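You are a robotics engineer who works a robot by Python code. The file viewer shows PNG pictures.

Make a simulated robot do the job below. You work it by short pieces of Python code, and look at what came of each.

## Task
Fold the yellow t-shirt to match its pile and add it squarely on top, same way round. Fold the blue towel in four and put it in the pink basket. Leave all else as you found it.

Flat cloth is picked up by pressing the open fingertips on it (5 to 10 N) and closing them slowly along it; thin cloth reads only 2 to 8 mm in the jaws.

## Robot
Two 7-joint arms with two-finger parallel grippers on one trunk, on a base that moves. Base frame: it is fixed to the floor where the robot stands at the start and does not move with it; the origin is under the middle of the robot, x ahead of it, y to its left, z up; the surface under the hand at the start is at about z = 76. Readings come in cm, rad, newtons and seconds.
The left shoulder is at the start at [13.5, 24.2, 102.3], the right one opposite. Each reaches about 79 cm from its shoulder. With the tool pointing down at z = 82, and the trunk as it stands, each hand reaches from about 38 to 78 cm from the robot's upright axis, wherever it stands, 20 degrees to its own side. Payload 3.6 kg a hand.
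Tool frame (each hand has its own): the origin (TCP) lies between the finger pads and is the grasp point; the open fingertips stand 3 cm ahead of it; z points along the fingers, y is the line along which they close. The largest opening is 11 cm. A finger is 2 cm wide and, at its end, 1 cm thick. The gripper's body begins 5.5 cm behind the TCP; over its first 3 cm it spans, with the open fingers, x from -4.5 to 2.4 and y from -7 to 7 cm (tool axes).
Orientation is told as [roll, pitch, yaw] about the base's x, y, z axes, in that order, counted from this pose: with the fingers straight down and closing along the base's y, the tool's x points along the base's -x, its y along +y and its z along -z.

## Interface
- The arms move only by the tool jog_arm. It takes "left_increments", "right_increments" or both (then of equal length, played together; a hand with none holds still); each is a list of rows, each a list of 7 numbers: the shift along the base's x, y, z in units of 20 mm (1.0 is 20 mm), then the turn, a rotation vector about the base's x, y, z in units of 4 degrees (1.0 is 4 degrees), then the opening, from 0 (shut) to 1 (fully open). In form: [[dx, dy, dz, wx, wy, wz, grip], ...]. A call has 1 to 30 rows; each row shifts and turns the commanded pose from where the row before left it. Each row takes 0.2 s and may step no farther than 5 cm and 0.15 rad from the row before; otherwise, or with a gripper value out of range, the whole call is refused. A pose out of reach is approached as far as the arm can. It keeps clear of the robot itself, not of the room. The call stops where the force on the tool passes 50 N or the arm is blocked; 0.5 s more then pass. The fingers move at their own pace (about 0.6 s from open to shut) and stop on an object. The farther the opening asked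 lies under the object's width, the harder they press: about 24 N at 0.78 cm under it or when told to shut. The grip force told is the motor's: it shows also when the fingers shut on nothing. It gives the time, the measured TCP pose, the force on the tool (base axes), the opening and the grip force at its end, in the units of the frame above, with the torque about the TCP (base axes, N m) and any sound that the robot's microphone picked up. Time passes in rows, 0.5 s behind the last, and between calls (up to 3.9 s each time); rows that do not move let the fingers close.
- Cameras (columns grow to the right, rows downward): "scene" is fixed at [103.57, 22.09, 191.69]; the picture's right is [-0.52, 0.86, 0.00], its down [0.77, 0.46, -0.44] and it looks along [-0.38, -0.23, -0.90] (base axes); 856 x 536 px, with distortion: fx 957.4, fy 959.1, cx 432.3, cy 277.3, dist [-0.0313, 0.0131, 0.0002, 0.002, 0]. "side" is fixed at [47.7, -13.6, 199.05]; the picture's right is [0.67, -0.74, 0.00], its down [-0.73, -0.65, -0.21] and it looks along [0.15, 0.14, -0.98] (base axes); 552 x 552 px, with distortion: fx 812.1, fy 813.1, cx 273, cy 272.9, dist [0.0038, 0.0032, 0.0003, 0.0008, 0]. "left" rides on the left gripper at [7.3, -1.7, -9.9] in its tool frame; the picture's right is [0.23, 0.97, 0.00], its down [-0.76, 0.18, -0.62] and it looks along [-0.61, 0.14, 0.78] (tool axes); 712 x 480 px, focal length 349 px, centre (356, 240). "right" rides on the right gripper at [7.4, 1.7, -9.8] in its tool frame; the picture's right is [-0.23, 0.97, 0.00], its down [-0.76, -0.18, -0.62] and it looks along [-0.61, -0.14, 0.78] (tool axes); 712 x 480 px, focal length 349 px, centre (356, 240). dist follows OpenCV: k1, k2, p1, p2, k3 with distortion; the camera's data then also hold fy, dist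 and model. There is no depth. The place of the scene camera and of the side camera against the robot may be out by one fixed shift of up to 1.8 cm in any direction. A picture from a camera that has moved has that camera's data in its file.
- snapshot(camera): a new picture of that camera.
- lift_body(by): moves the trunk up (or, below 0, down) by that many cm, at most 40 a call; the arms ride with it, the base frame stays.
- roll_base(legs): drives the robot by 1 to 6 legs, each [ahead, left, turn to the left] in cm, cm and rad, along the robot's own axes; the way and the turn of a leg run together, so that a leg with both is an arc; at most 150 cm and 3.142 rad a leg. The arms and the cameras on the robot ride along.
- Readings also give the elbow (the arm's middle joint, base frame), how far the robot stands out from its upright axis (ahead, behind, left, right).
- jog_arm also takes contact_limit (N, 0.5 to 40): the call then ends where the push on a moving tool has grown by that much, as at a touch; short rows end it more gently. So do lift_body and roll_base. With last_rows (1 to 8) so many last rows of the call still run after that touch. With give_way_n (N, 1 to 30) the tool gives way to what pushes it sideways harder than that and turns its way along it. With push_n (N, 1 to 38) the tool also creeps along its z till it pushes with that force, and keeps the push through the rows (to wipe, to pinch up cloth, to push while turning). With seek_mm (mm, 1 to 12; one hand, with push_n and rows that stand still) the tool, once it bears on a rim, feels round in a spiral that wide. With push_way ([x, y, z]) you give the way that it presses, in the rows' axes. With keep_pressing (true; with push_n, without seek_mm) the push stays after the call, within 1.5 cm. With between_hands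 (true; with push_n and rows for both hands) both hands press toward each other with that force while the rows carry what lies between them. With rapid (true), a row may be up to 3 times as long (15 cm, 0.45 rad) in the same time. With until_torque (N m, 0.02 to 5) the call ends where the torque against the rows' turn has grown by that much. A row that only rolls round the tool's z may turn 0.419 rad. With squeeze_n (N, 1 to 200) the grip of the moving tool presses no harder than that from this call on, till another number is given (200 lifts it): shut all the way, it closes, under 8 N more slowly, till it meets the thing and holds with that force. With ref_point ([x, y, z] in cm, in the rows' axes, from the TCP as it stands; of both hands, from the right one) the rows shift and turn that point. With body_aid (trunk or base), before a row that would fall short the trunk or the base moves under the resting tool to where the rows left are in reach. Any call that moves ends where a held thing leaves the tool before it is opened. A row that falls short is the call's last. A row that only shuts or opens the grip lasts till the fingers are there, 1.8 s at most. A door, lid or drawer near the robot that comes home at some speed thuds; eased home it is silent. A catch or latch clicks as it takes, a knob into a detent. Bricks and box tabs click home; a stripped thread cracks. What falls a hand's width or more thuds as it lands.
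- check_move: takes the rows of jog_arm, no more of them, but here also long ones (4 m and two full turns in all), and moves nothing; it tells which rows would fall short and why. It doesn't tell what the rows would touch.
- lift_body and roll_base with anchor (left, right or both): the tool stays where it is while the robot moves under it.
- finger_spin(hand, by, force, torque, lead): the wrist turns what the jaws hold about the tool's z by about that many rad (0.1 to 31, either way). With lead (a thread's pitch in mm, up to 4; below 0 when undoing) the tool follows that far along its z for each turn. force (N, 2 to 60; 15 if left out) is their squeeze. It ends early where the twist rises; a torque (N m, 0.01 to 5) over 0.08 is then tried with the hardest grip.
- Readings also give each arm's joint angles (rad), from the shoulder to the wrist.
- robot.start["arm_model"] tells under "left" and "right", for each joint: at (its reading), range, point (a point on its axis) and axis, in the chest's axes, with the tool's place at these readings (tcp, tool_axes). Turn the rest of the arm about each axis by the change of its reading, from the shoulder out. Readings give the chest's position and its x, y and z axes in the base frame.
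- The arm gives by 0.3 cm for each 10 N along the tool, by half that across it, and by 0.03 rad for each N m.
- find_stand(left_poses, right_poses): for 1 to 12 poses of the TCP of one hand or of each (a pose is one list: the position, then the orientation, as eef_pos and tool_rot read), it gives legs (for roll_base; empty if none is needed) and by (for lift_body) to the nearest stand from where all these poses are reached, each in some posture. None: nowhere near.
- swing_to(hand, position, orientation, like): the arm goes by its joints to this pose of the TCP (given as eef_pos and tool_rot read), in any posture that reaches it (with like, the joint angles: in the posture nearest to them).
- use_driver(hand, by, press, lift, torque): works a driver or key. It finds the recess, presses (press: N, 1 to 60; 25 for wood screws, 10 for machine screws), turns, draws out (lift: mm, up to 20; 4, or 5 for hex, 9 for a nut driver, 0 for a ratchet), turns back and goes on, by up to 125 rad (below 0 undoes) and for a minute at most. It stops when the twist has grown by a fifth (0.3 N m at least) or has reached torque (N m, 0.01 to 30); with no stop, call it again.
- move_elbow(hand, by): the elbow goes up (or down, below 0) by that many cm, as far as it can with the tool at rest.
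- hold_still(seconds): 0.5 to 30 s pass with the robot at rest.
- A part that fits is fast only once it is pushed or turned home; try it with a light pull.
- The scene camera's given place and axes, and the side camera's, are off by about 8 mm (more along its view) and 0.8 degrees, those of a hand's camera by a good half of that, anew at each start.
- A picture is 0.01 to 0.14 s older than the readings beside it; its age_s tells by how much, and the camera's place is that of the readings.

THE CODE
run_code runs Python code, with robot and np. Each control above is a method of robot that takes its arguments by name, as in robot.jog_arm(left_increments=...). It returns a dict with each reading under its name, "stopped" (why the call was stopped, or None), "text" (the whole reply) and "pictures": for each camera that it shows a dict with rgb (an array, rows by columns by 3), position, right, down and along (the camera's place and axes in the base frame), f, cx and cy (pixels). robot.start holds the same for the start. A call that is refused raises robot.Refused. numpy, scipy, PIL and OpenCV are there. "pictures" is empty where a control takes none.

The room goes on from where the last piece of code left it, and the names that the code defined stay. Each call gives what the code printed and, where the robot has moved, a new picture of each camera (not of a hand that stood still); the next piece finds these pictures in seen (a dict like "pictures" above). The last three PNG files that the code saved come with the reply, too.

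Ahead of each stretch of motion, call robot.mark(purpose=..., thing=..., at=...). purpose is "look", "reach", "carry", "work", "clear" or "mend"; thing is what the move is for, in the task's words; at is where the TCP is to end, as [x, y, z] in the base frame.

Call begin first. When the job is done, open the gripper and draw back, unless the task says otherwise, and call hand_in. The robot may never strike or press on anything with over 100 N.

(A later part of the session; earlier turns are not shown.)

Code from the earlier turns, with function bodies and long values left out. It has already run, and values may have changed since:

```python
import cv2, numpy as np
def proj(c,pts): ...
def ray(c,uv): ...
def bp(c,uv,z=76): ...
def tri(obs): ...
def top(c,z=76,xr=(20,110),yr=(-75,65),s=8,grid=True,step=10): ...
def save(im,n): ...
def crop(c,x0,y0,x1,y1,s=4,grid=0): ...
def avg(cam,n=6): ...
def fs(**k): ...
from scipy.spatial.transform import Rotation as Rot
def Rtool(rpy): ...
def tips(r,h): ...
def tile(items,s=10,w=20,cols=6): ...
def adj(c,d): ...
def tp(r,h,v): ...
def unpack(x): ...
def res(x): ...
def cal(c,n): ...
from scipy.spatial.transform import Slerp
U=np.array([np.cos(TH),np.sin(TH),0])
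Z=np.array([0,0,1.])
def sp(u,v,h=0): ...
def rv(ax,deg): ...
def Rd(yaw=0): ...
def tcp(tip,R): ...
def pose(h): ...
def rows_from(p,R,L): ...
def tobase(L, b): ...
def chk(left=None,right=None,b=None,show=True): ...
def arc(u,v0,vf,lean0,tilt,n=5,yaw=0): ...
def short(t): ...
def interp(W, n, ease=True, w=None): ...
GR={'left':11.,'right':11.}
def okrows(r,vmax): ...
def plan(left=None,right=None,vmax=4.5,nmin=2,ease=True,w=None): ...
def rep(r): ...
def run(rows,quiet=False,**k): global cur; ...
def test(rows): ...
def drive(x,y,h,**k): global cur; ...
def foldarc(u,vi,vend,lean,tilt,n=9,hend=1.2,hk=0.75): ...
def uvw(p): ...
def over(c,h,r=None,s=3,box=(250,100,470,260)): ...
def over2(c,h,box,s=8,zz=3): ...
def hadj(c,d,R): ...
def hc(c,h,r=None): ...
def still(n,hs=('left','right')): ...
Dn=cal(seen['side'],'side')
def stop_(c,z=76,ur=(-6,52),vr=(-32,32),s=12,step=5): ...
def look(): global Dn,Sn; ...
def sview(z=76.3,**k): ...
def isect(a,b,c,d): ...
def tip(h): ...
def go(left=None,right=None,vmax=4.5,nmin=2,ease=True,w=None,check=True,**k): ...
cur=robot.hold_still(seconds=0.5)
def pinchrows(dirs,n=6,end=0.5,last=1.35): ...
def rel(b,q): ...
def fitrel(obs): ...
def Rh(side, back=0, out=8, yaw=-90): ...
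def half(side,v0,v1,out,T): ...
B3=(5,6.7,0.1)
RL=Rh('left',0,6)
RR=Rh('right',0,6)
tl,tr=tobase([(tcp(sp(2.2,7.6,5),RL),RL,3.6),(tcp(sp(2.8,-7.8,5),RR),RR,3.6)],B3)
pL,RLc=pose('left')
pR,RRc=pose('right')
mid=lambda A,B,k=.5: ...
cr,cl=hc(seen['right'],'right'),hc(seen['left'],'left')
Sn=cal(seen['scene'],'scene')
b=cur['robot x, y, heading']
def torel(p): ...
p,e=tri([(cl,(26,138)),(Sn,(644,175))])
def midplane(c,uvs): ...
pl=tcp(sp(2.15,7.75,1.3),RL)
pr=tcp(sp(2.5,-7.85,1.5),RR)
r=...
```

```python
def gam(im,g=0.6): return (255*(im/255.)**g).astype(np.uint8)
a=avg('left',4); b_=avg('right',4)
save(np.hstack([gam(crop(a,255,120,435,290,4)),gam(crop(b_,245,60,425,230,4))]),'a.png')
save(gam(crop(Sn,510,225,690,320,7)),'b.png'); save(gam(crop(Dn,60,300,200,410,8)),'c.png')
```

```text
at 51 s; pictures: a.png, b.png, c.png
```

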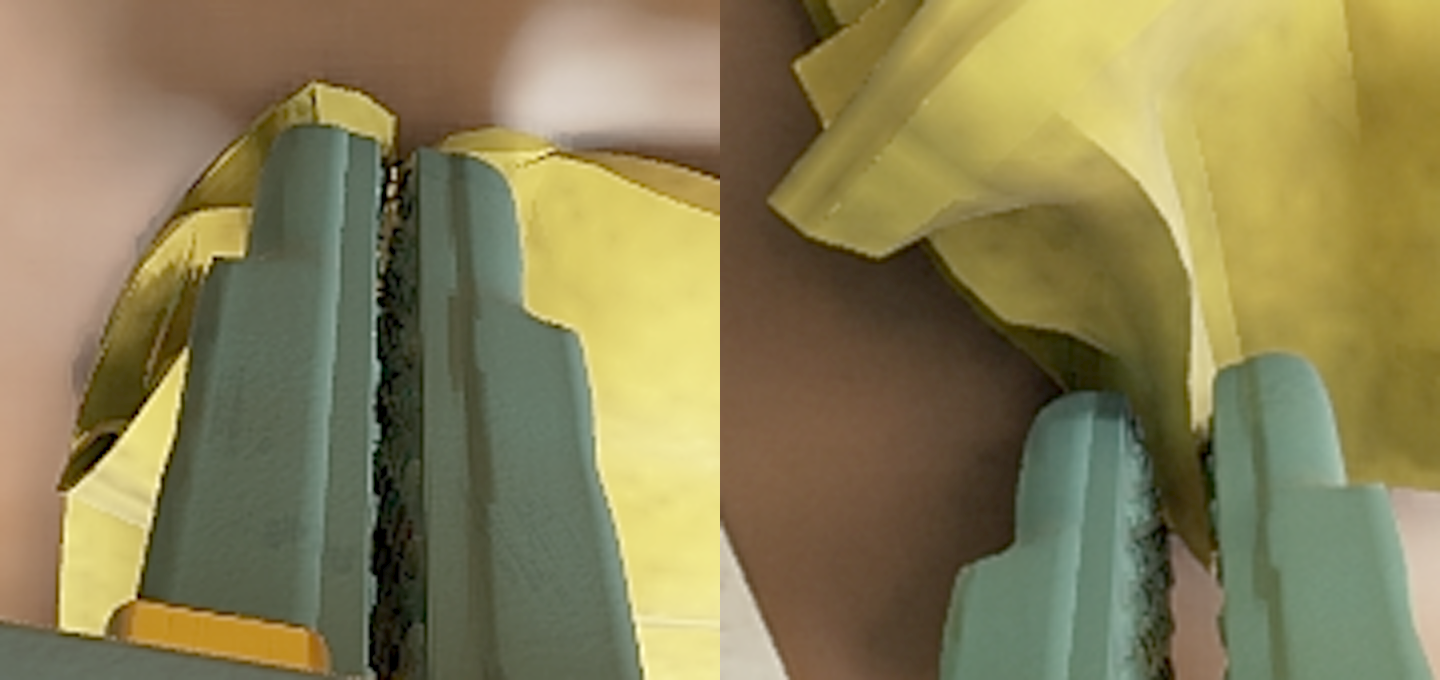

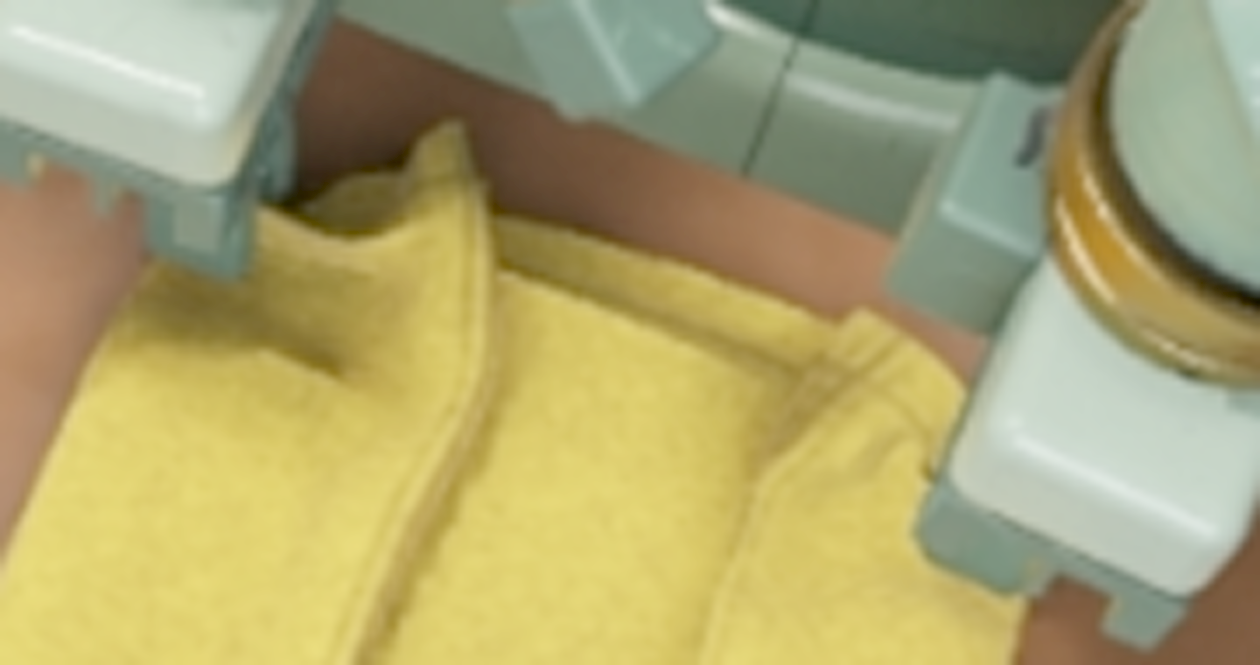

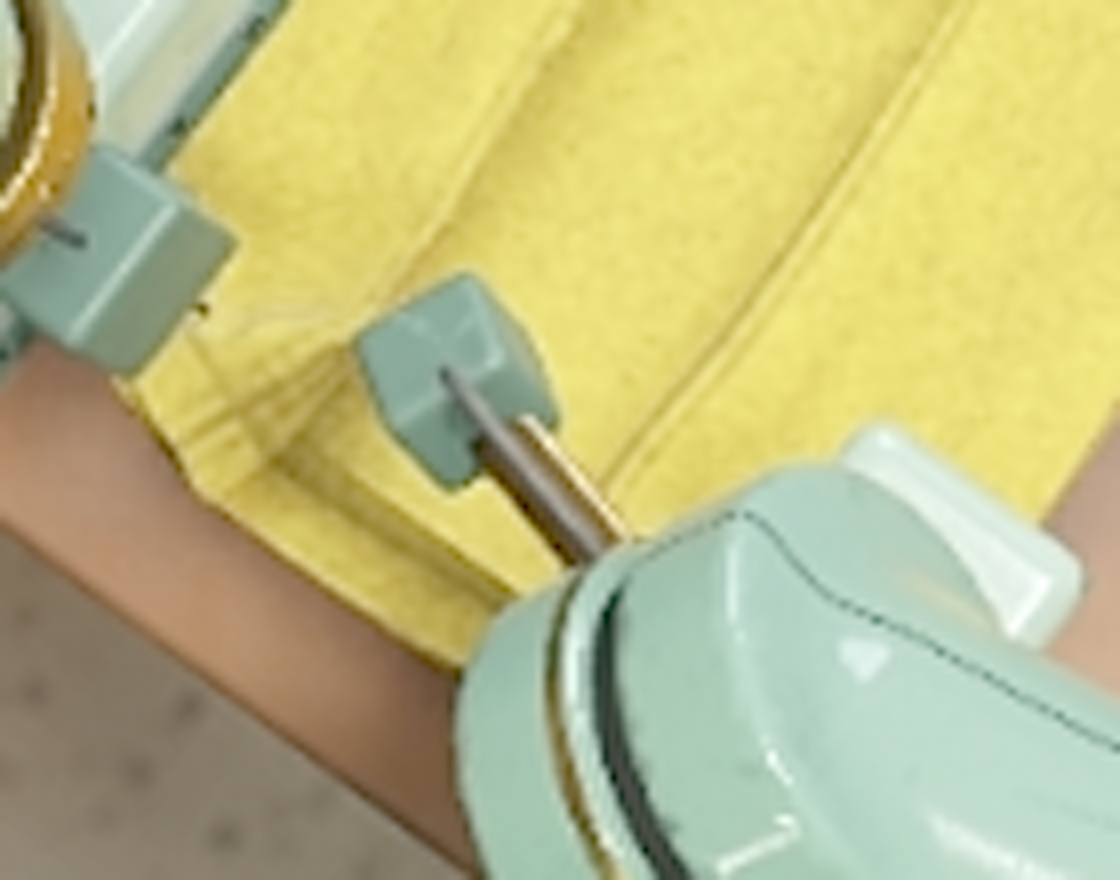

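```python
robot.mark(purpose='mend',thing='yellow t-shirt',at=list(map(float,pose('right')[0])))
r=run({'right':[[0,0,0,0,0,0,0.11],[0,0,0,0,0,0,0],[0,0,0,0,0,0,0]]})
if r['right_grip_force']>12:
    robot.mark(purpose='work',thing='yellow t-shirt',at=list(map(float,tcp(sp(38,8.6,2.5),RL))))
    go(left=[(tcp(sp(4.3,7.6,3),RL),RL,0),(tcp(sp(6,7.7,6),RL),RL,0)],right=[(tcp(sp(4.7,-7.9,3.2),RR),RR,0),(tcp(sp(6.4,-7.8,6.2),RR),RR,0)],vmax=2)
```

```text
t 54.6 stopped None base [5.31, 6.7, 0.098] chest [16.66, 7.79, 102.88]
left tcp [40.98, 18.18, 79.11] tip [41.   17.87 76.13] rot [-0.003, -0.105, -1.473] F [-2.5, -0.4, 7.0] open 0.23 21.8 q [1.449, 0.539, -1.311, 2.382, 2.061, -2.182, 0.942]
right tcp [43.0, 2.15, 79.41] tip [42.96  2.48 76.43] rot [-0.002, 0.112, -1.47] F [-0.5, 0.2, 2.7] open 0.46 23.7 q [1.548, 0.578, -1.391, 2.382, -2.489, 2.04, -0.501]
5 every row is in reach
t 56.5 stopped None base [5.31, 6.7, 0.098] chest [16.72, 7.81, 102.86]
left tcp [43.43, 18.6, 84.36] tip [43.45 18.29 81.38] rot [-0.004, -0.103, -1.471] F [-0.2, -0.4, -0.1] open 0.23 21.6 q [1.634, 0.541, -1.265, 2.316, 2.255, -2.169, 0.913]
right tcp [45.43, 2.6, 84.45] tip [45.42  2.89 81.46] rot [0.005, 0.096, -1.477] F [-0.1, 0.4, 0.0] open 0.46 24.2 q [1.681, 0.55, -1.309, 2.309, -2.358, 2.114, -0.562]
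at 57 s; pictures: scene, right, left, side
```

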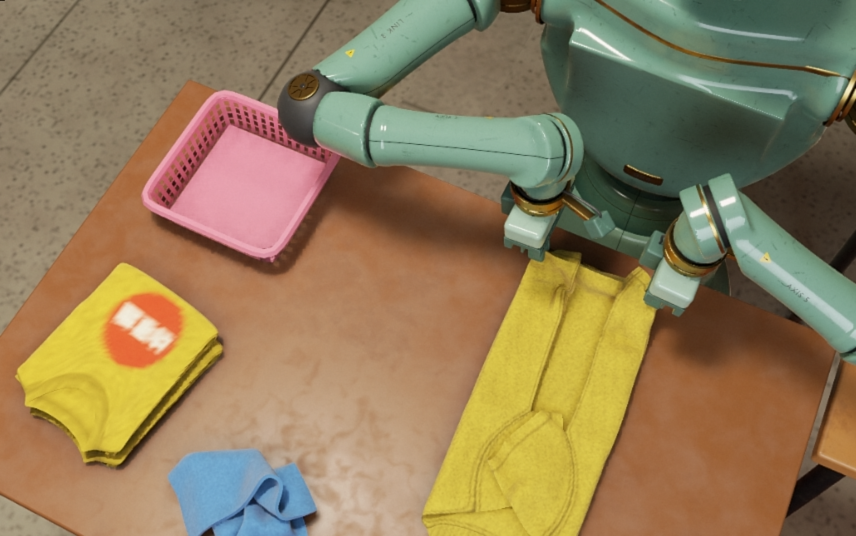

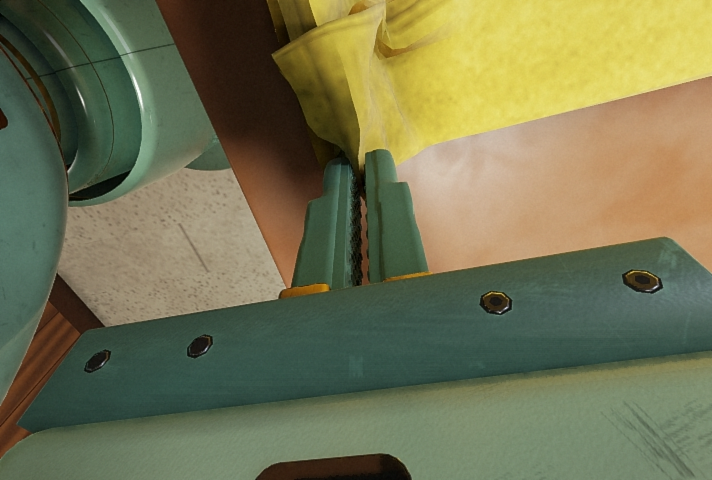

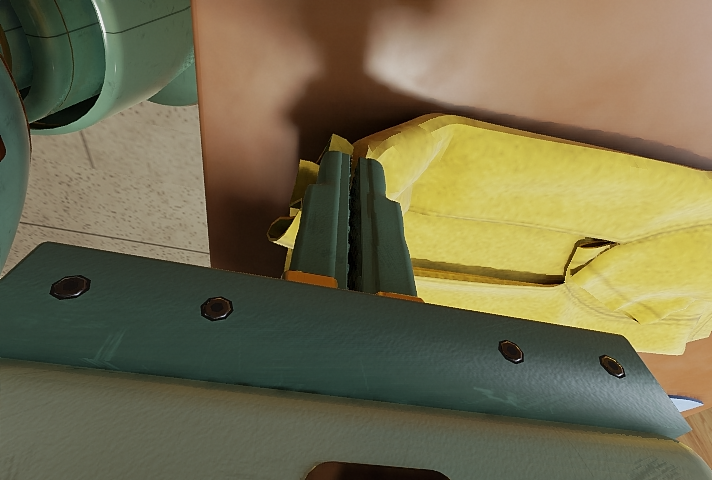

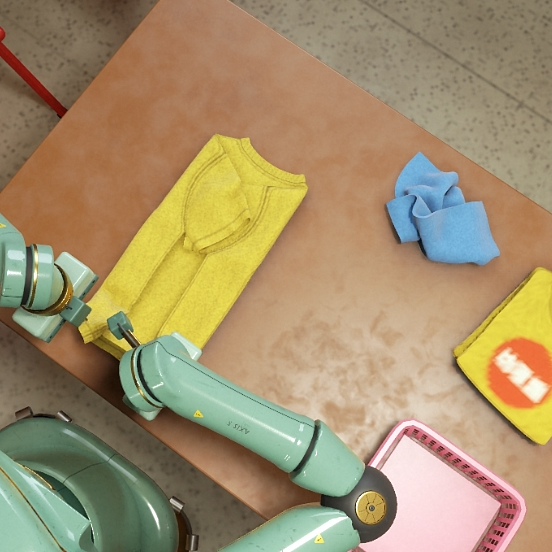

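```python
def hp(side,u,v,h,b):
    R=Rh(side,b,6); return (tcp(sp(u+(0.4 if side=='right' else 0),v,h+(0.3 if side=='right' else 0)),R),R,0)
go(left=[hp('left',10.5,7.9,11.5,0),hp('left',17,8.1,15,0)],right=[hp('right',10.5,-7.7,11.5,0),hp('right',17,-7.5,15,0)],vmax=2.6)
drive(13.7,7.55,0.1)
print(uvw(tip('left')),uvw(tip('right')))
go(left=[hp('left',31.5,8.6,11,10),hp('left',36.5,8.8,4.0,22)],right=[hp('right',31.5,-7.0,11,10),hp('right',36.5,-6.8,4.0,22)],vmax=2.6)
sview(vr=(-20,30),z=76.8)
```

```text
9 every row is in reach
t 59.1 stopped None base [5.31, 6.7, 0.098] chest [16.74, 7.81, 102.82]
left tcp [54.23, 20.1, 93.58] tip [54.28 19.79 90.6 ] rot [0.007, -0.106, -1.471] F [-0.2, -0.3, 0.0] open 0.23 21.5 q [1.852, 0.483, -1.173, 1.871, 2.512, -2.321, 0.679]
right tcp [56.35, 3.87, 94.01] tip [56.32  4.18 91.03] rot [0.0, 0.105, -1.468] F [-0.2, 0.3, -0.1] open 0.46 24.3 q [1.96, 0.49, -1.297, 1.834, -2.175, 2.169, -0.955]
t 61.2 stopped None base [12.91, 7.34, 0.11] chest [24.77, 8.63, 102.84]
left tcp [62.33, 21.0, 93.65] tip [62.38 20.69 90.67] rot [0.007, -0.106, -1.47] F [-0.3, -0.1, -0.2] open 0.23 21.3 q [1.852, 0.482, -1.173, 1.868, 2.51, -2.321, 0.677]
right tcp [64.34, 4.77, 94.02] tip [64.31  5.08 91.04] rot [0.0, 0.105, -1.468] F [-0.3, 0.4, 0.2] open 0.46 24.0 q [1.96, 0.49, -1.297, 1.834, -2.175, 2.169, -0.955]
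[[25.13  8.27 14.97]] [[25.49 -7.45 15.34]]
10 every row is in reach
t 64.6 stopped None base [12.91, 7.34, 0.11] chest [24.8, 8.65, 102.87]
left tcp [74.68, 22.77, 82.51] tip [73.59 22.34 79.75] rot [-0.388, -0.098, -1.433] F [-0.3, -0.5, 0.1] open 0.23 21.5 q [1.712, 0.101, -1.154, 0.759, 2.492, -2.543, 0.136]
right tcp [76.73, 6.69, 82.87] tip [75.58  6.89 80.11] rot [-0.388, 0.098, -1.511] F [1.1, 0.4, -0.1] open 0.43 24.6 q [1.883, 0.066, -1.616, 0.67, -2.026, 2.225, -1.709]
at 65 s; pictures: scene, right, left, side, a.png
```

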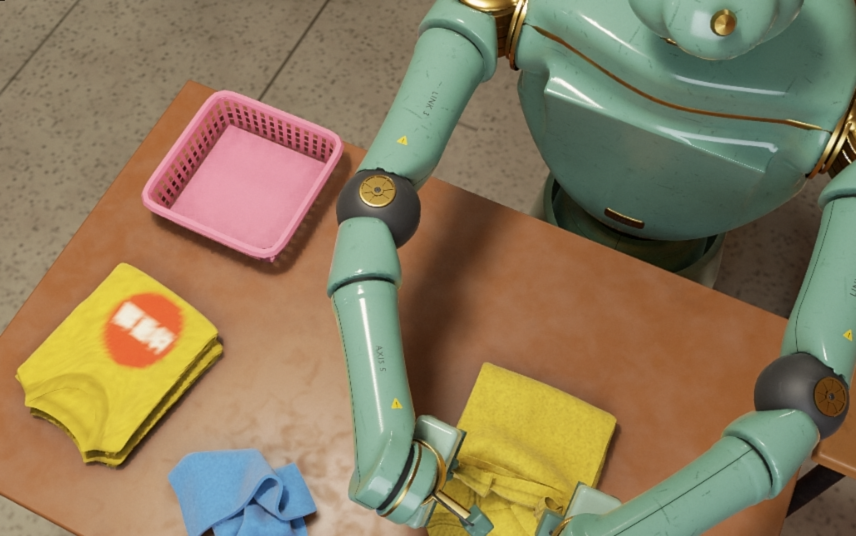

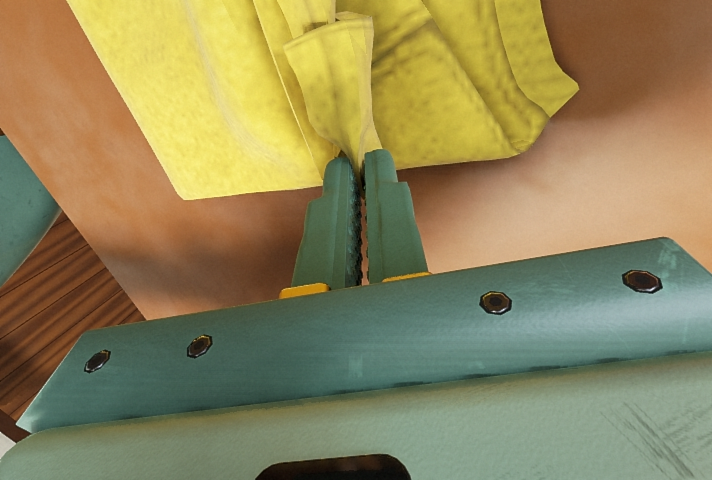

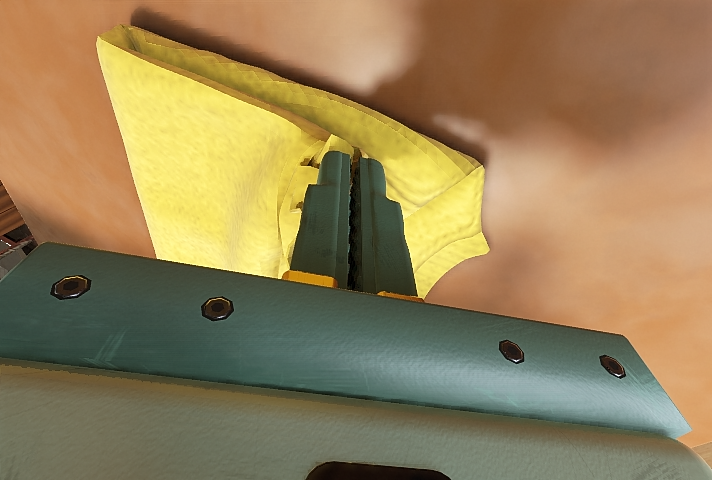

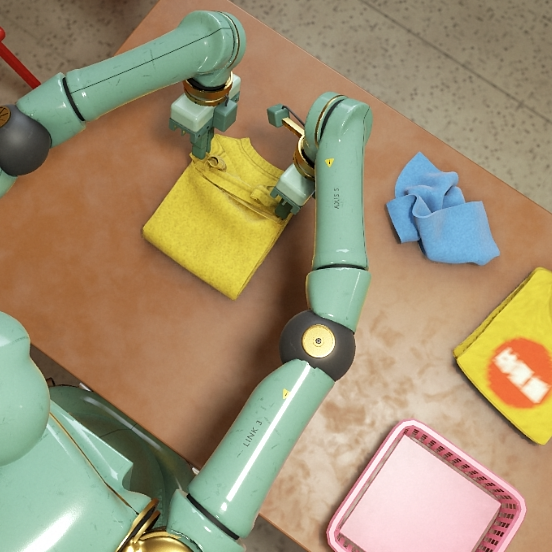

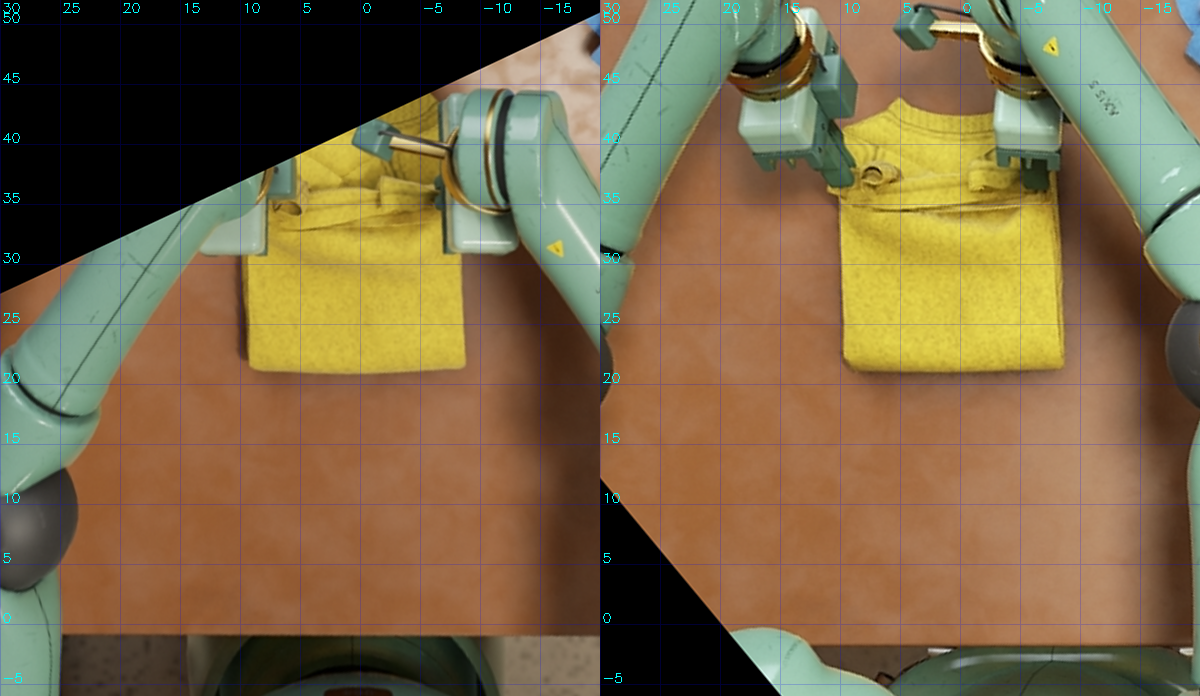

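```python
go(left=[hp('left',38.8,8.8,2.2,24)],right=[hp('right',38.8,-6.8,2.0,24)],vmax=1.5)
sview(vr=(-15,20),ur=(15,50),s=18,z=76.8)
```

```text
4 left hand would fall short: row 4 (row 4: the arm is stretched; short by 0.7 cm and 0.017 rad; the last pose is in reach with the trunk moved by -5.0 cm; with body_aid the robot looks for a place from which the rows are in reach)
right hand would fall short: row 3, 4 (row 3: the arm is stretched; short by 0.8 cm and 0.017 rad; the last pose is in reach with the trunk moved by -5.0 cm; with body_aid the robot looks for a place from which the rows are in reach)
Traceback (most recent call last):
  File "code39", line 2, in <module>
    go(left=[hp('left',38.8,8.8,2.2,24)],right=[hp('right',38.8,-6.8,2.0,24)],vmax=1.5)
    ~~^^^^^^^^^^^^^^^^^^^^^^^^^^^^^^^^^^^^^^^^^^^^^^^^^^^^^^^^^^^^^^^^^^^^^^^^^^^^^^^^^
  File "code24", line 4, in go
    if check and not test(rows): raise RuntimeError('not run')
                                 ^^^^^^^^^^^^^^^^^^^^^^^^^^^^^
RuntimeError: not run
at 65 s; pictures: scene, side
```

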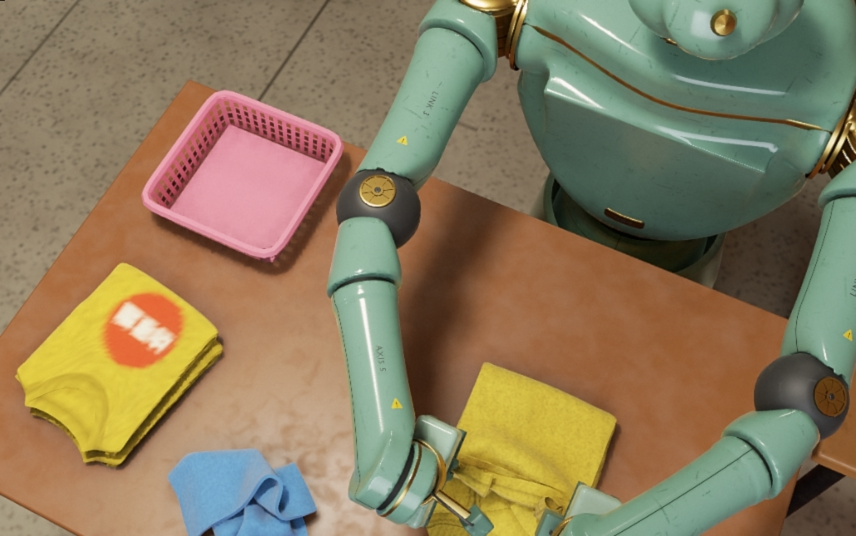

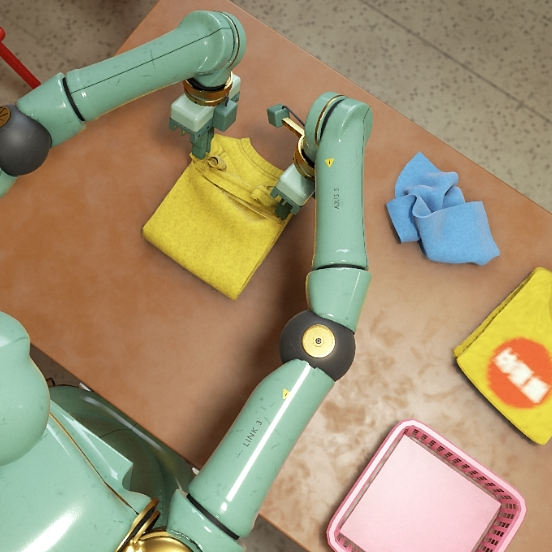

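```python
go(left=[hp('left',38.8,8.8,2.1,17)],right=[hp('right',38.8,-6.8,1.9,17)],vmax=1.5)
sview(vr=(-15,20),ur=(15,50),s=18,z=76.8)
```

```text
2 every row is in reach
t 66.2 stopped None base [12.91, 7.34, 0.11] chest [24.79, 8.63, 102.87]
left tcp [76.82, 22.93, 80.71] tip [75.98 22.53 77.86] rot [-0.298, -0.103, -1.443] F [-0.4, -0.6, 0.2] open 0.23 21.1 q [1.681, 0.056, -1.07, 0.677, 2.224, -2.412, -0.052]
right tcp [78.77, 6.82, 80.77] tip [77.87  7.05 77.92] rot [-0.299, 0.101, -1.501] F [-0.3, 0.8, 1.2] open 0.45 24.0 q [1.85, 0.028, -1.6, 0.586, -2.046, 2.108, -1.705]
at 67 s; pictures: scene, right, left, side, a.png
```

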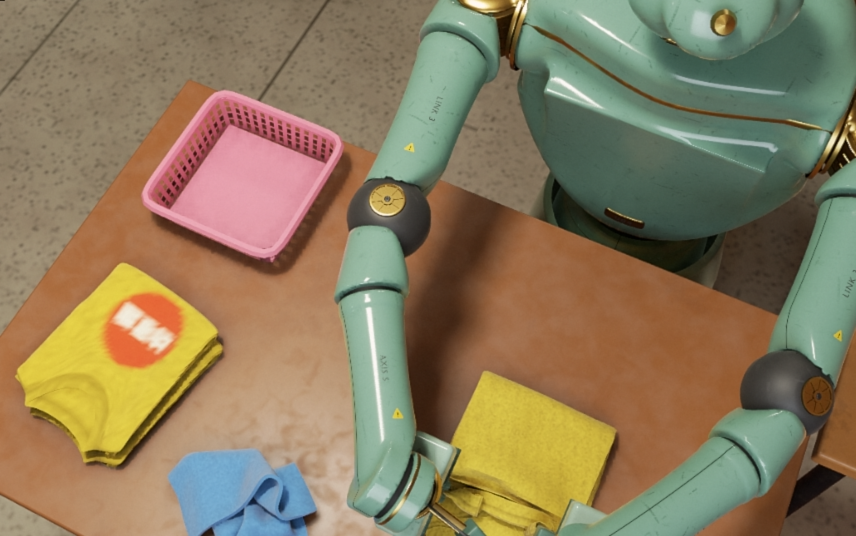

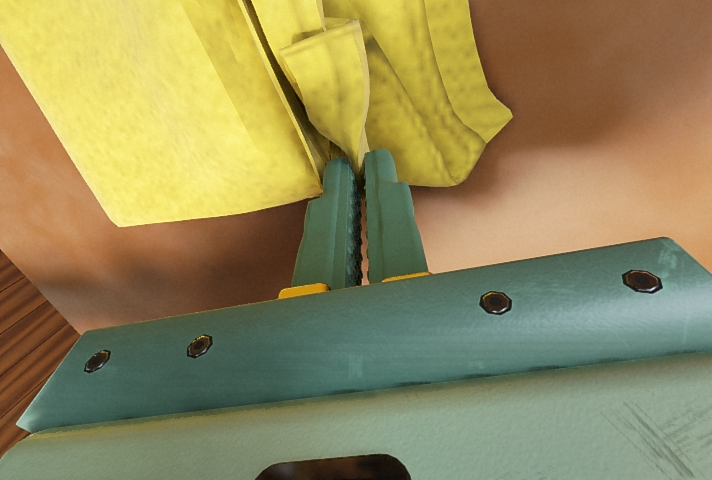

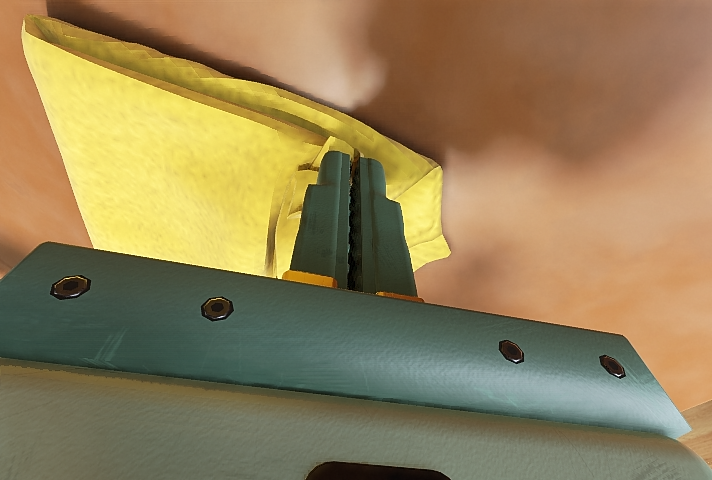

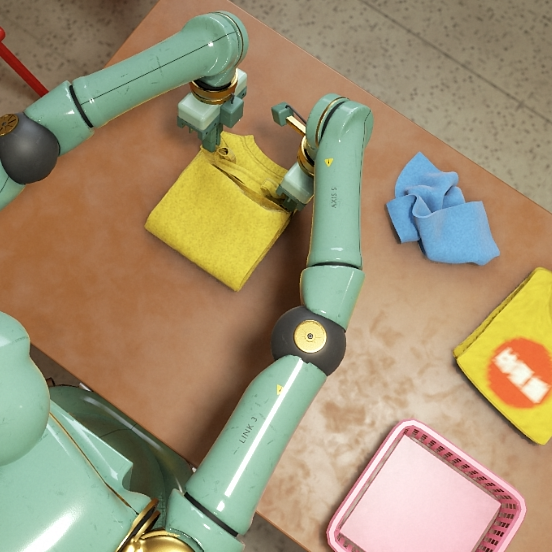

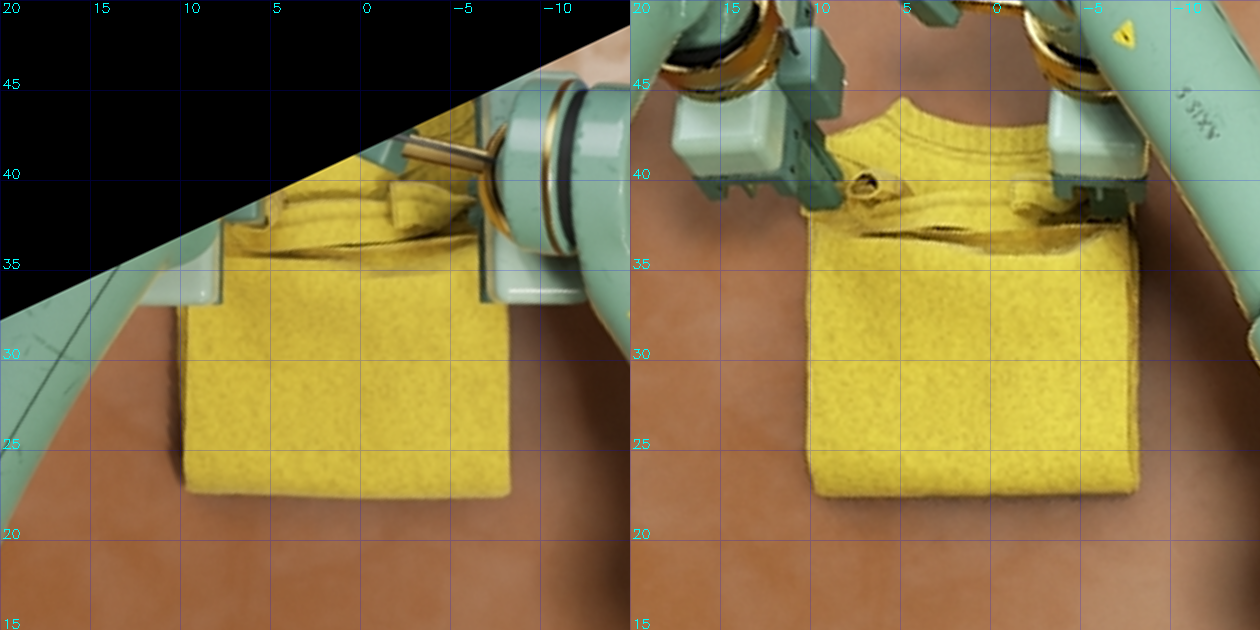

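```python
pL,RLc=pose('left'); pR,RRc=pose('right'); GR['left']=0.3; GR['right']=0.45
print(RLc[:,1],RRc[:,1])
def hq(side,u,v,h,b,g): p,R,_=hp(side,u,v,h,b); return (p,R,g)
WL=[(pL-RLc[:,1]*0.7+0.3*U+0.15*Z,RLc,1.8),hq('left',43.3,8.8,2.2,3,1.9),hq('left',43.3,9.5,7,0,2.5)]
WR=[(pR-RRc[:,1]*0.7+0.3*U+0.2*Z,RRc,1.8),hq('right',43.3,-6.8,2.2,3,1.9),hq('right',43.3,-7.5,7,0,2.5)]
robot.mark(purpose='clear',thing='yellow t-shirt',at=list(map(float,WL[-1][0])))
go(left=WL,right=WR,nmin=11,w=np.array([1,1.3,0.9]))
sview(vr=(-15,20),ur=(15,50),s=18,z=76.8)
```

```text
[ 0.95  0.09 -0.29] [ 0.95  0.1  -0.29]
11 every row is in reach
t 69.4 stopped None base [12.91, 7.34, 0.11] chest [24.82, 8.63, 102.83]
left tcp [80.33, 24.11, 85.63] tip [80.36 23.8  82.65] rot [0.0, -0.105, -1.466] F [-0.4, -0.2, -0.1] open 2.59 0.1 q [1.714, 0.154, -1.023, 0.922, 1.979, -2.239, -0.101]
right tcp [82.46, 6.5, 85.98] tip [82.42  6.81 83.  ] rot [-0.002, 0.105, -1.47] F [0.0, 0.5, 0.4] open 2.33 0.1 q [1.916, 0.154, -1.487, 0.845, -2.157, 1.923, -1.497]
at 69 s; pictures: scene, right, left, side, a.png
```

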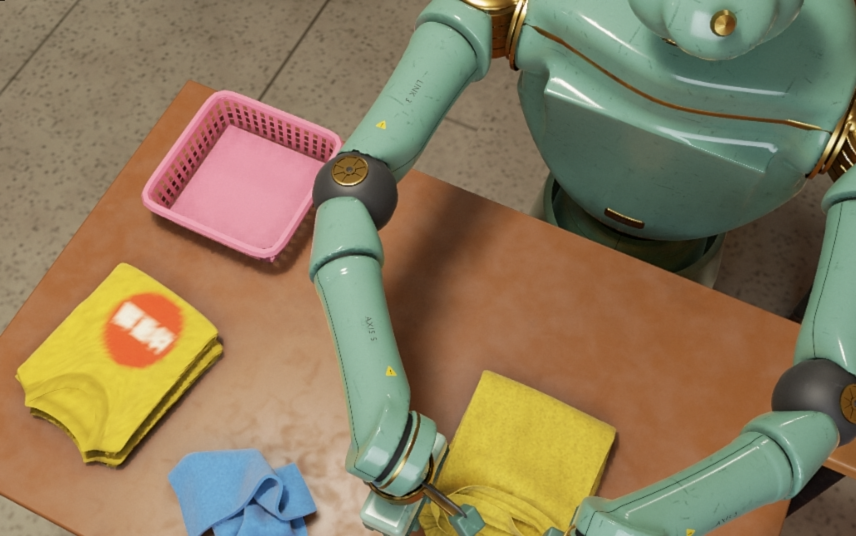

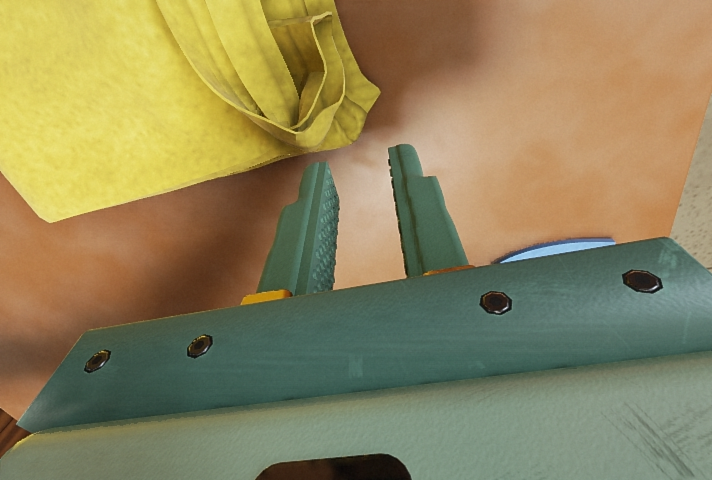

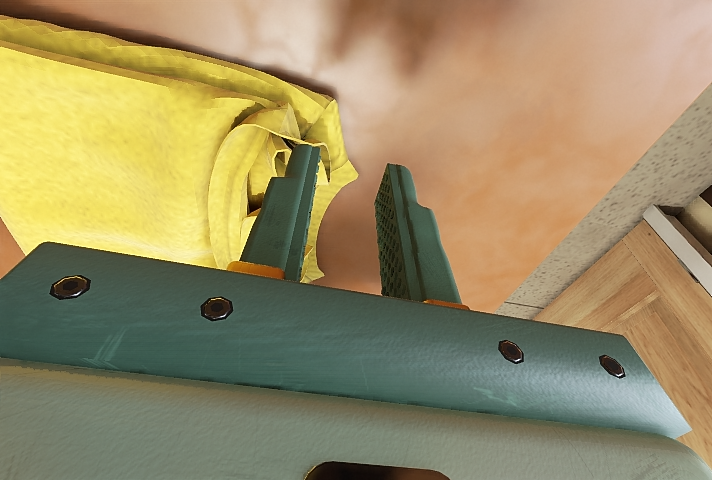

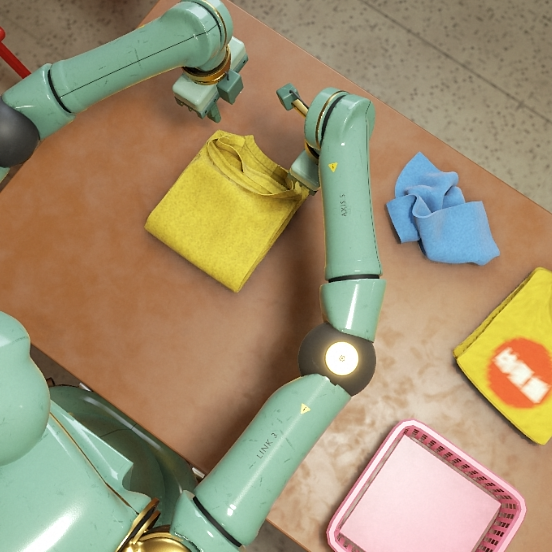

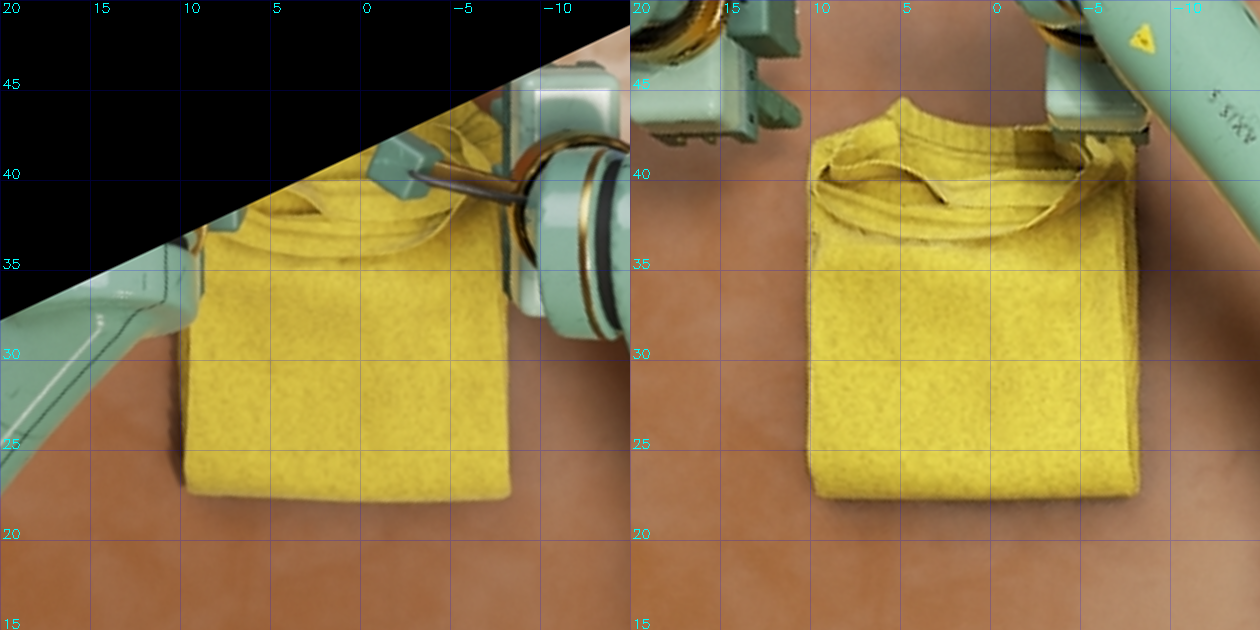

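```python
Rs=Rd(5.7)
pL,RLc=pose('left'); pR,RRc=pose('right')
pl=tcp(sp(32.3,1.0,2.6),Rs)
robot.mark(purpose='reach',thing='yellow t-shirt',at=list(map(float,pl-1.2*Z)))
go(left=[(tcp(sp(36,4,7.5),mid(RLc,Rs,0.7)),mid(RLc,Rs,0.7),10),(pl+2*Z,Rs,11),(pl,Rs,11)],right=[(pR+np.array([-3,-9,2.]),RRc,3),(tcp(sp(36,-22,10),RRc),RRc,4),(tcp(sp(35,-23,10),RRc),RRc,4)],w=np.array([3,1.5,.7]))
r=run(still(7,('left',)),push_n=8,push_way=[0,0,-1]); print([l for l in r['text'].split('\n') if 'allow' in l])
sview(vr=(-15,20),ur=(15,50),s=18,z=76.8)
```

```text
20 every row is in reach
t 73.9 stopped None base [12.91, 7.34, 0.11] chest [24.79, 8.63, 102.91]
left tcp [70.21, 14.06, 81.29] tip [70.21 14.07 78.29] rot [0.003, 0.0, 0.098] F [-0.2, -0.2, 0.1] open 10.98 0.1 q [1.808, 0.171, -1.504, 1.391, 2.115, -1.963, 1.85]
right tcp [75.35, -9.71, 88.56] tip [75.33 -9.39 85.58] rot [0.004, 0.107, -1.47] F [0.1, 0.3, 0.0] open 3.92 0.1 q [1.95, 0.77, -1.478, 1.562, -2.115, 1.979, -1.419]
t 75.5 stopped None base [12.91, 7.34, 0.11] chest [24.76, 8.62, 102.92]
left tcp [70.22, 14.06, 79.55] tip [70.22 14.07 76.55] rot [0.003, 0.0, 0.098] F [0.2, 0.4, 3.6] open 10.98 0.1 q [1.773, 0.171, -1.51, 1.386, 2.068, -1.936, 1.833]
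right tcp [75.33, -9.75, 88.66] tip [75.31 -9.43 85.68] rot [0.004, 0.107, -1.47] F [0.2, 0.4, -0.2] open 3.92 0.0 q [1.95, 0.771, -1.478, 1.56, -2.115, 1.981, -1.419]
["left joints allow a turn about the tool's z of: [5.236, -1.745]"]
at 76 s; pictures: scene, right, left, side, a.png
```

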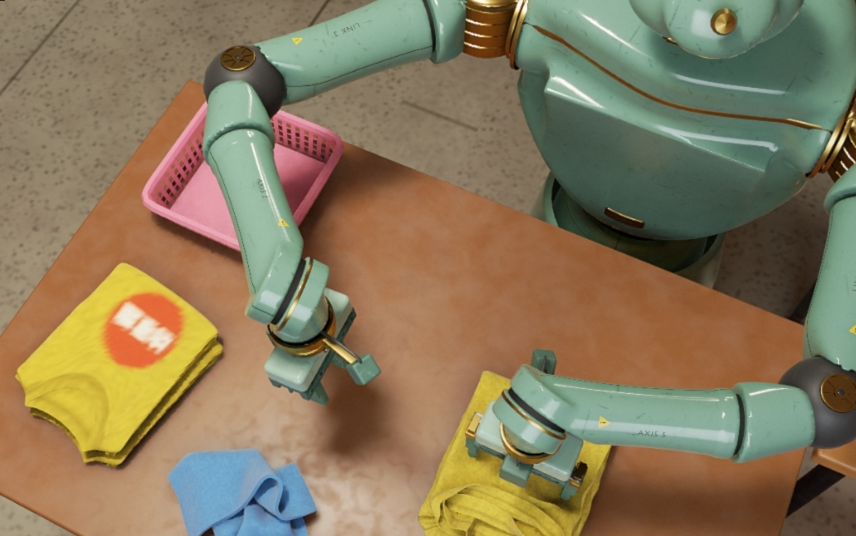

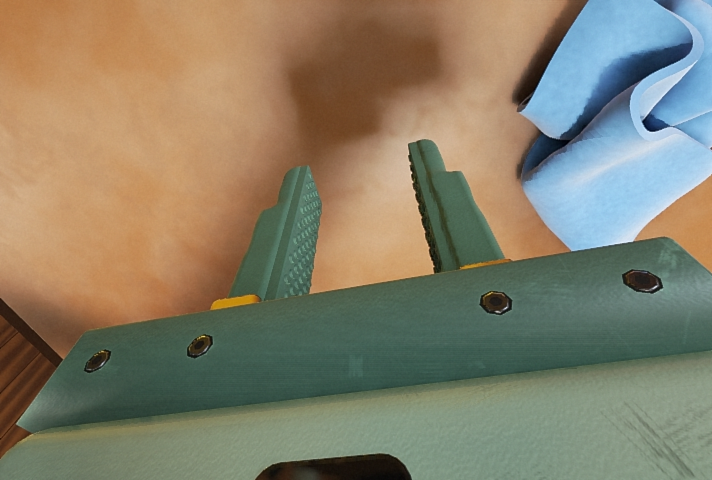

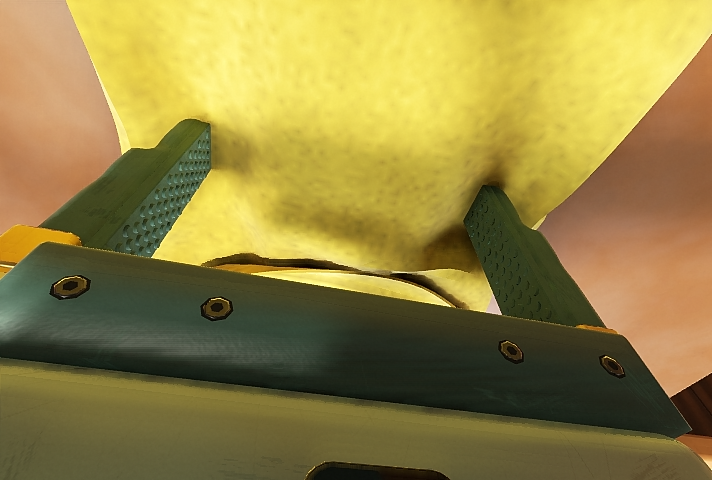

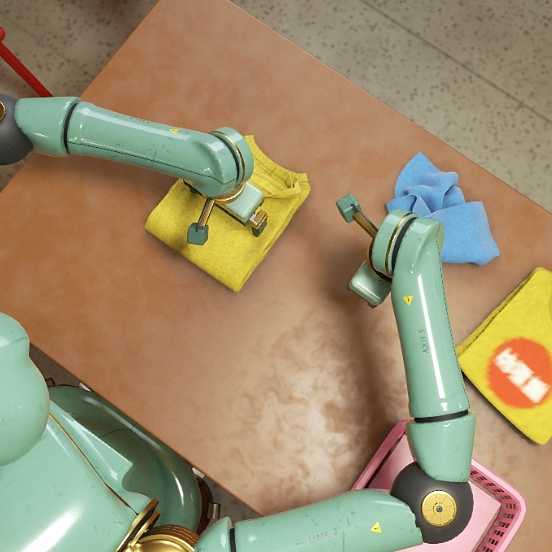

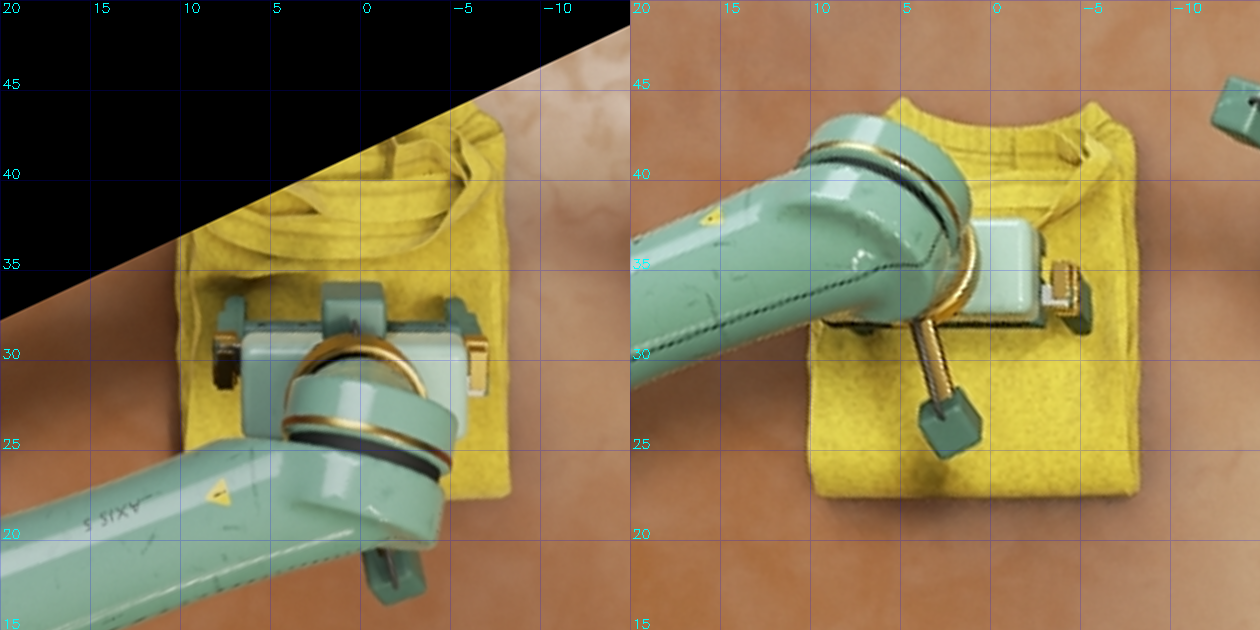

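```python
def spinrows(deg,n,shift,pre=0):
    t=np.arange(0,n+1)/n; t=t-0.5*np.sin(2*np.pi*t)/(2*np.pi); d=np.diff(t)
    return {'left':[[0,0,0,0,0,0,1.]]*pre+[[*(np.array(shift)*k/2),0,0,deg*k/4,1.] for k in d]}
robot.mark(purpose='work',thing='yellow t-shirt',at=list(map(float,pose('left')[0]-6*U)))
r=run(spinrows(-24,5,-0.8*U,2),push_n=7,push_way=[0,0,-1]); print(r['left_torque'])
sview(vr=(-15,20),ur=(15,50),s=18,z=76.8)
```

```text
t 77.9 stopped None base [12.91, 7.34, 0.11] chest [24.72, 8.64, 102.91]
left tcp [69.46, 14.03, 79.47] tip [69.46 14.04 76.47] rot [0.003, 0.0, -0.311] F [0.0, -0.5, 6.7] open 10.96 0.0 q [1.733, 0.18, -1.464, 1.424, 2.053, -1.988, 1.473]
right tcp [75.3, -9.74, 88.67] tip [75.28 -9.42 85.69] rot [0.004, 0.107, -1.47] F [-0.1, 0.6, 0.2] open 3.92 0.1 q [1.95, 0.771, -1.478, 1.56, -2.115, 1.981, -1.419]
[-0.01, -0.01, 0.13]
at 78 s; pictures: scene, left, side, a.png
```

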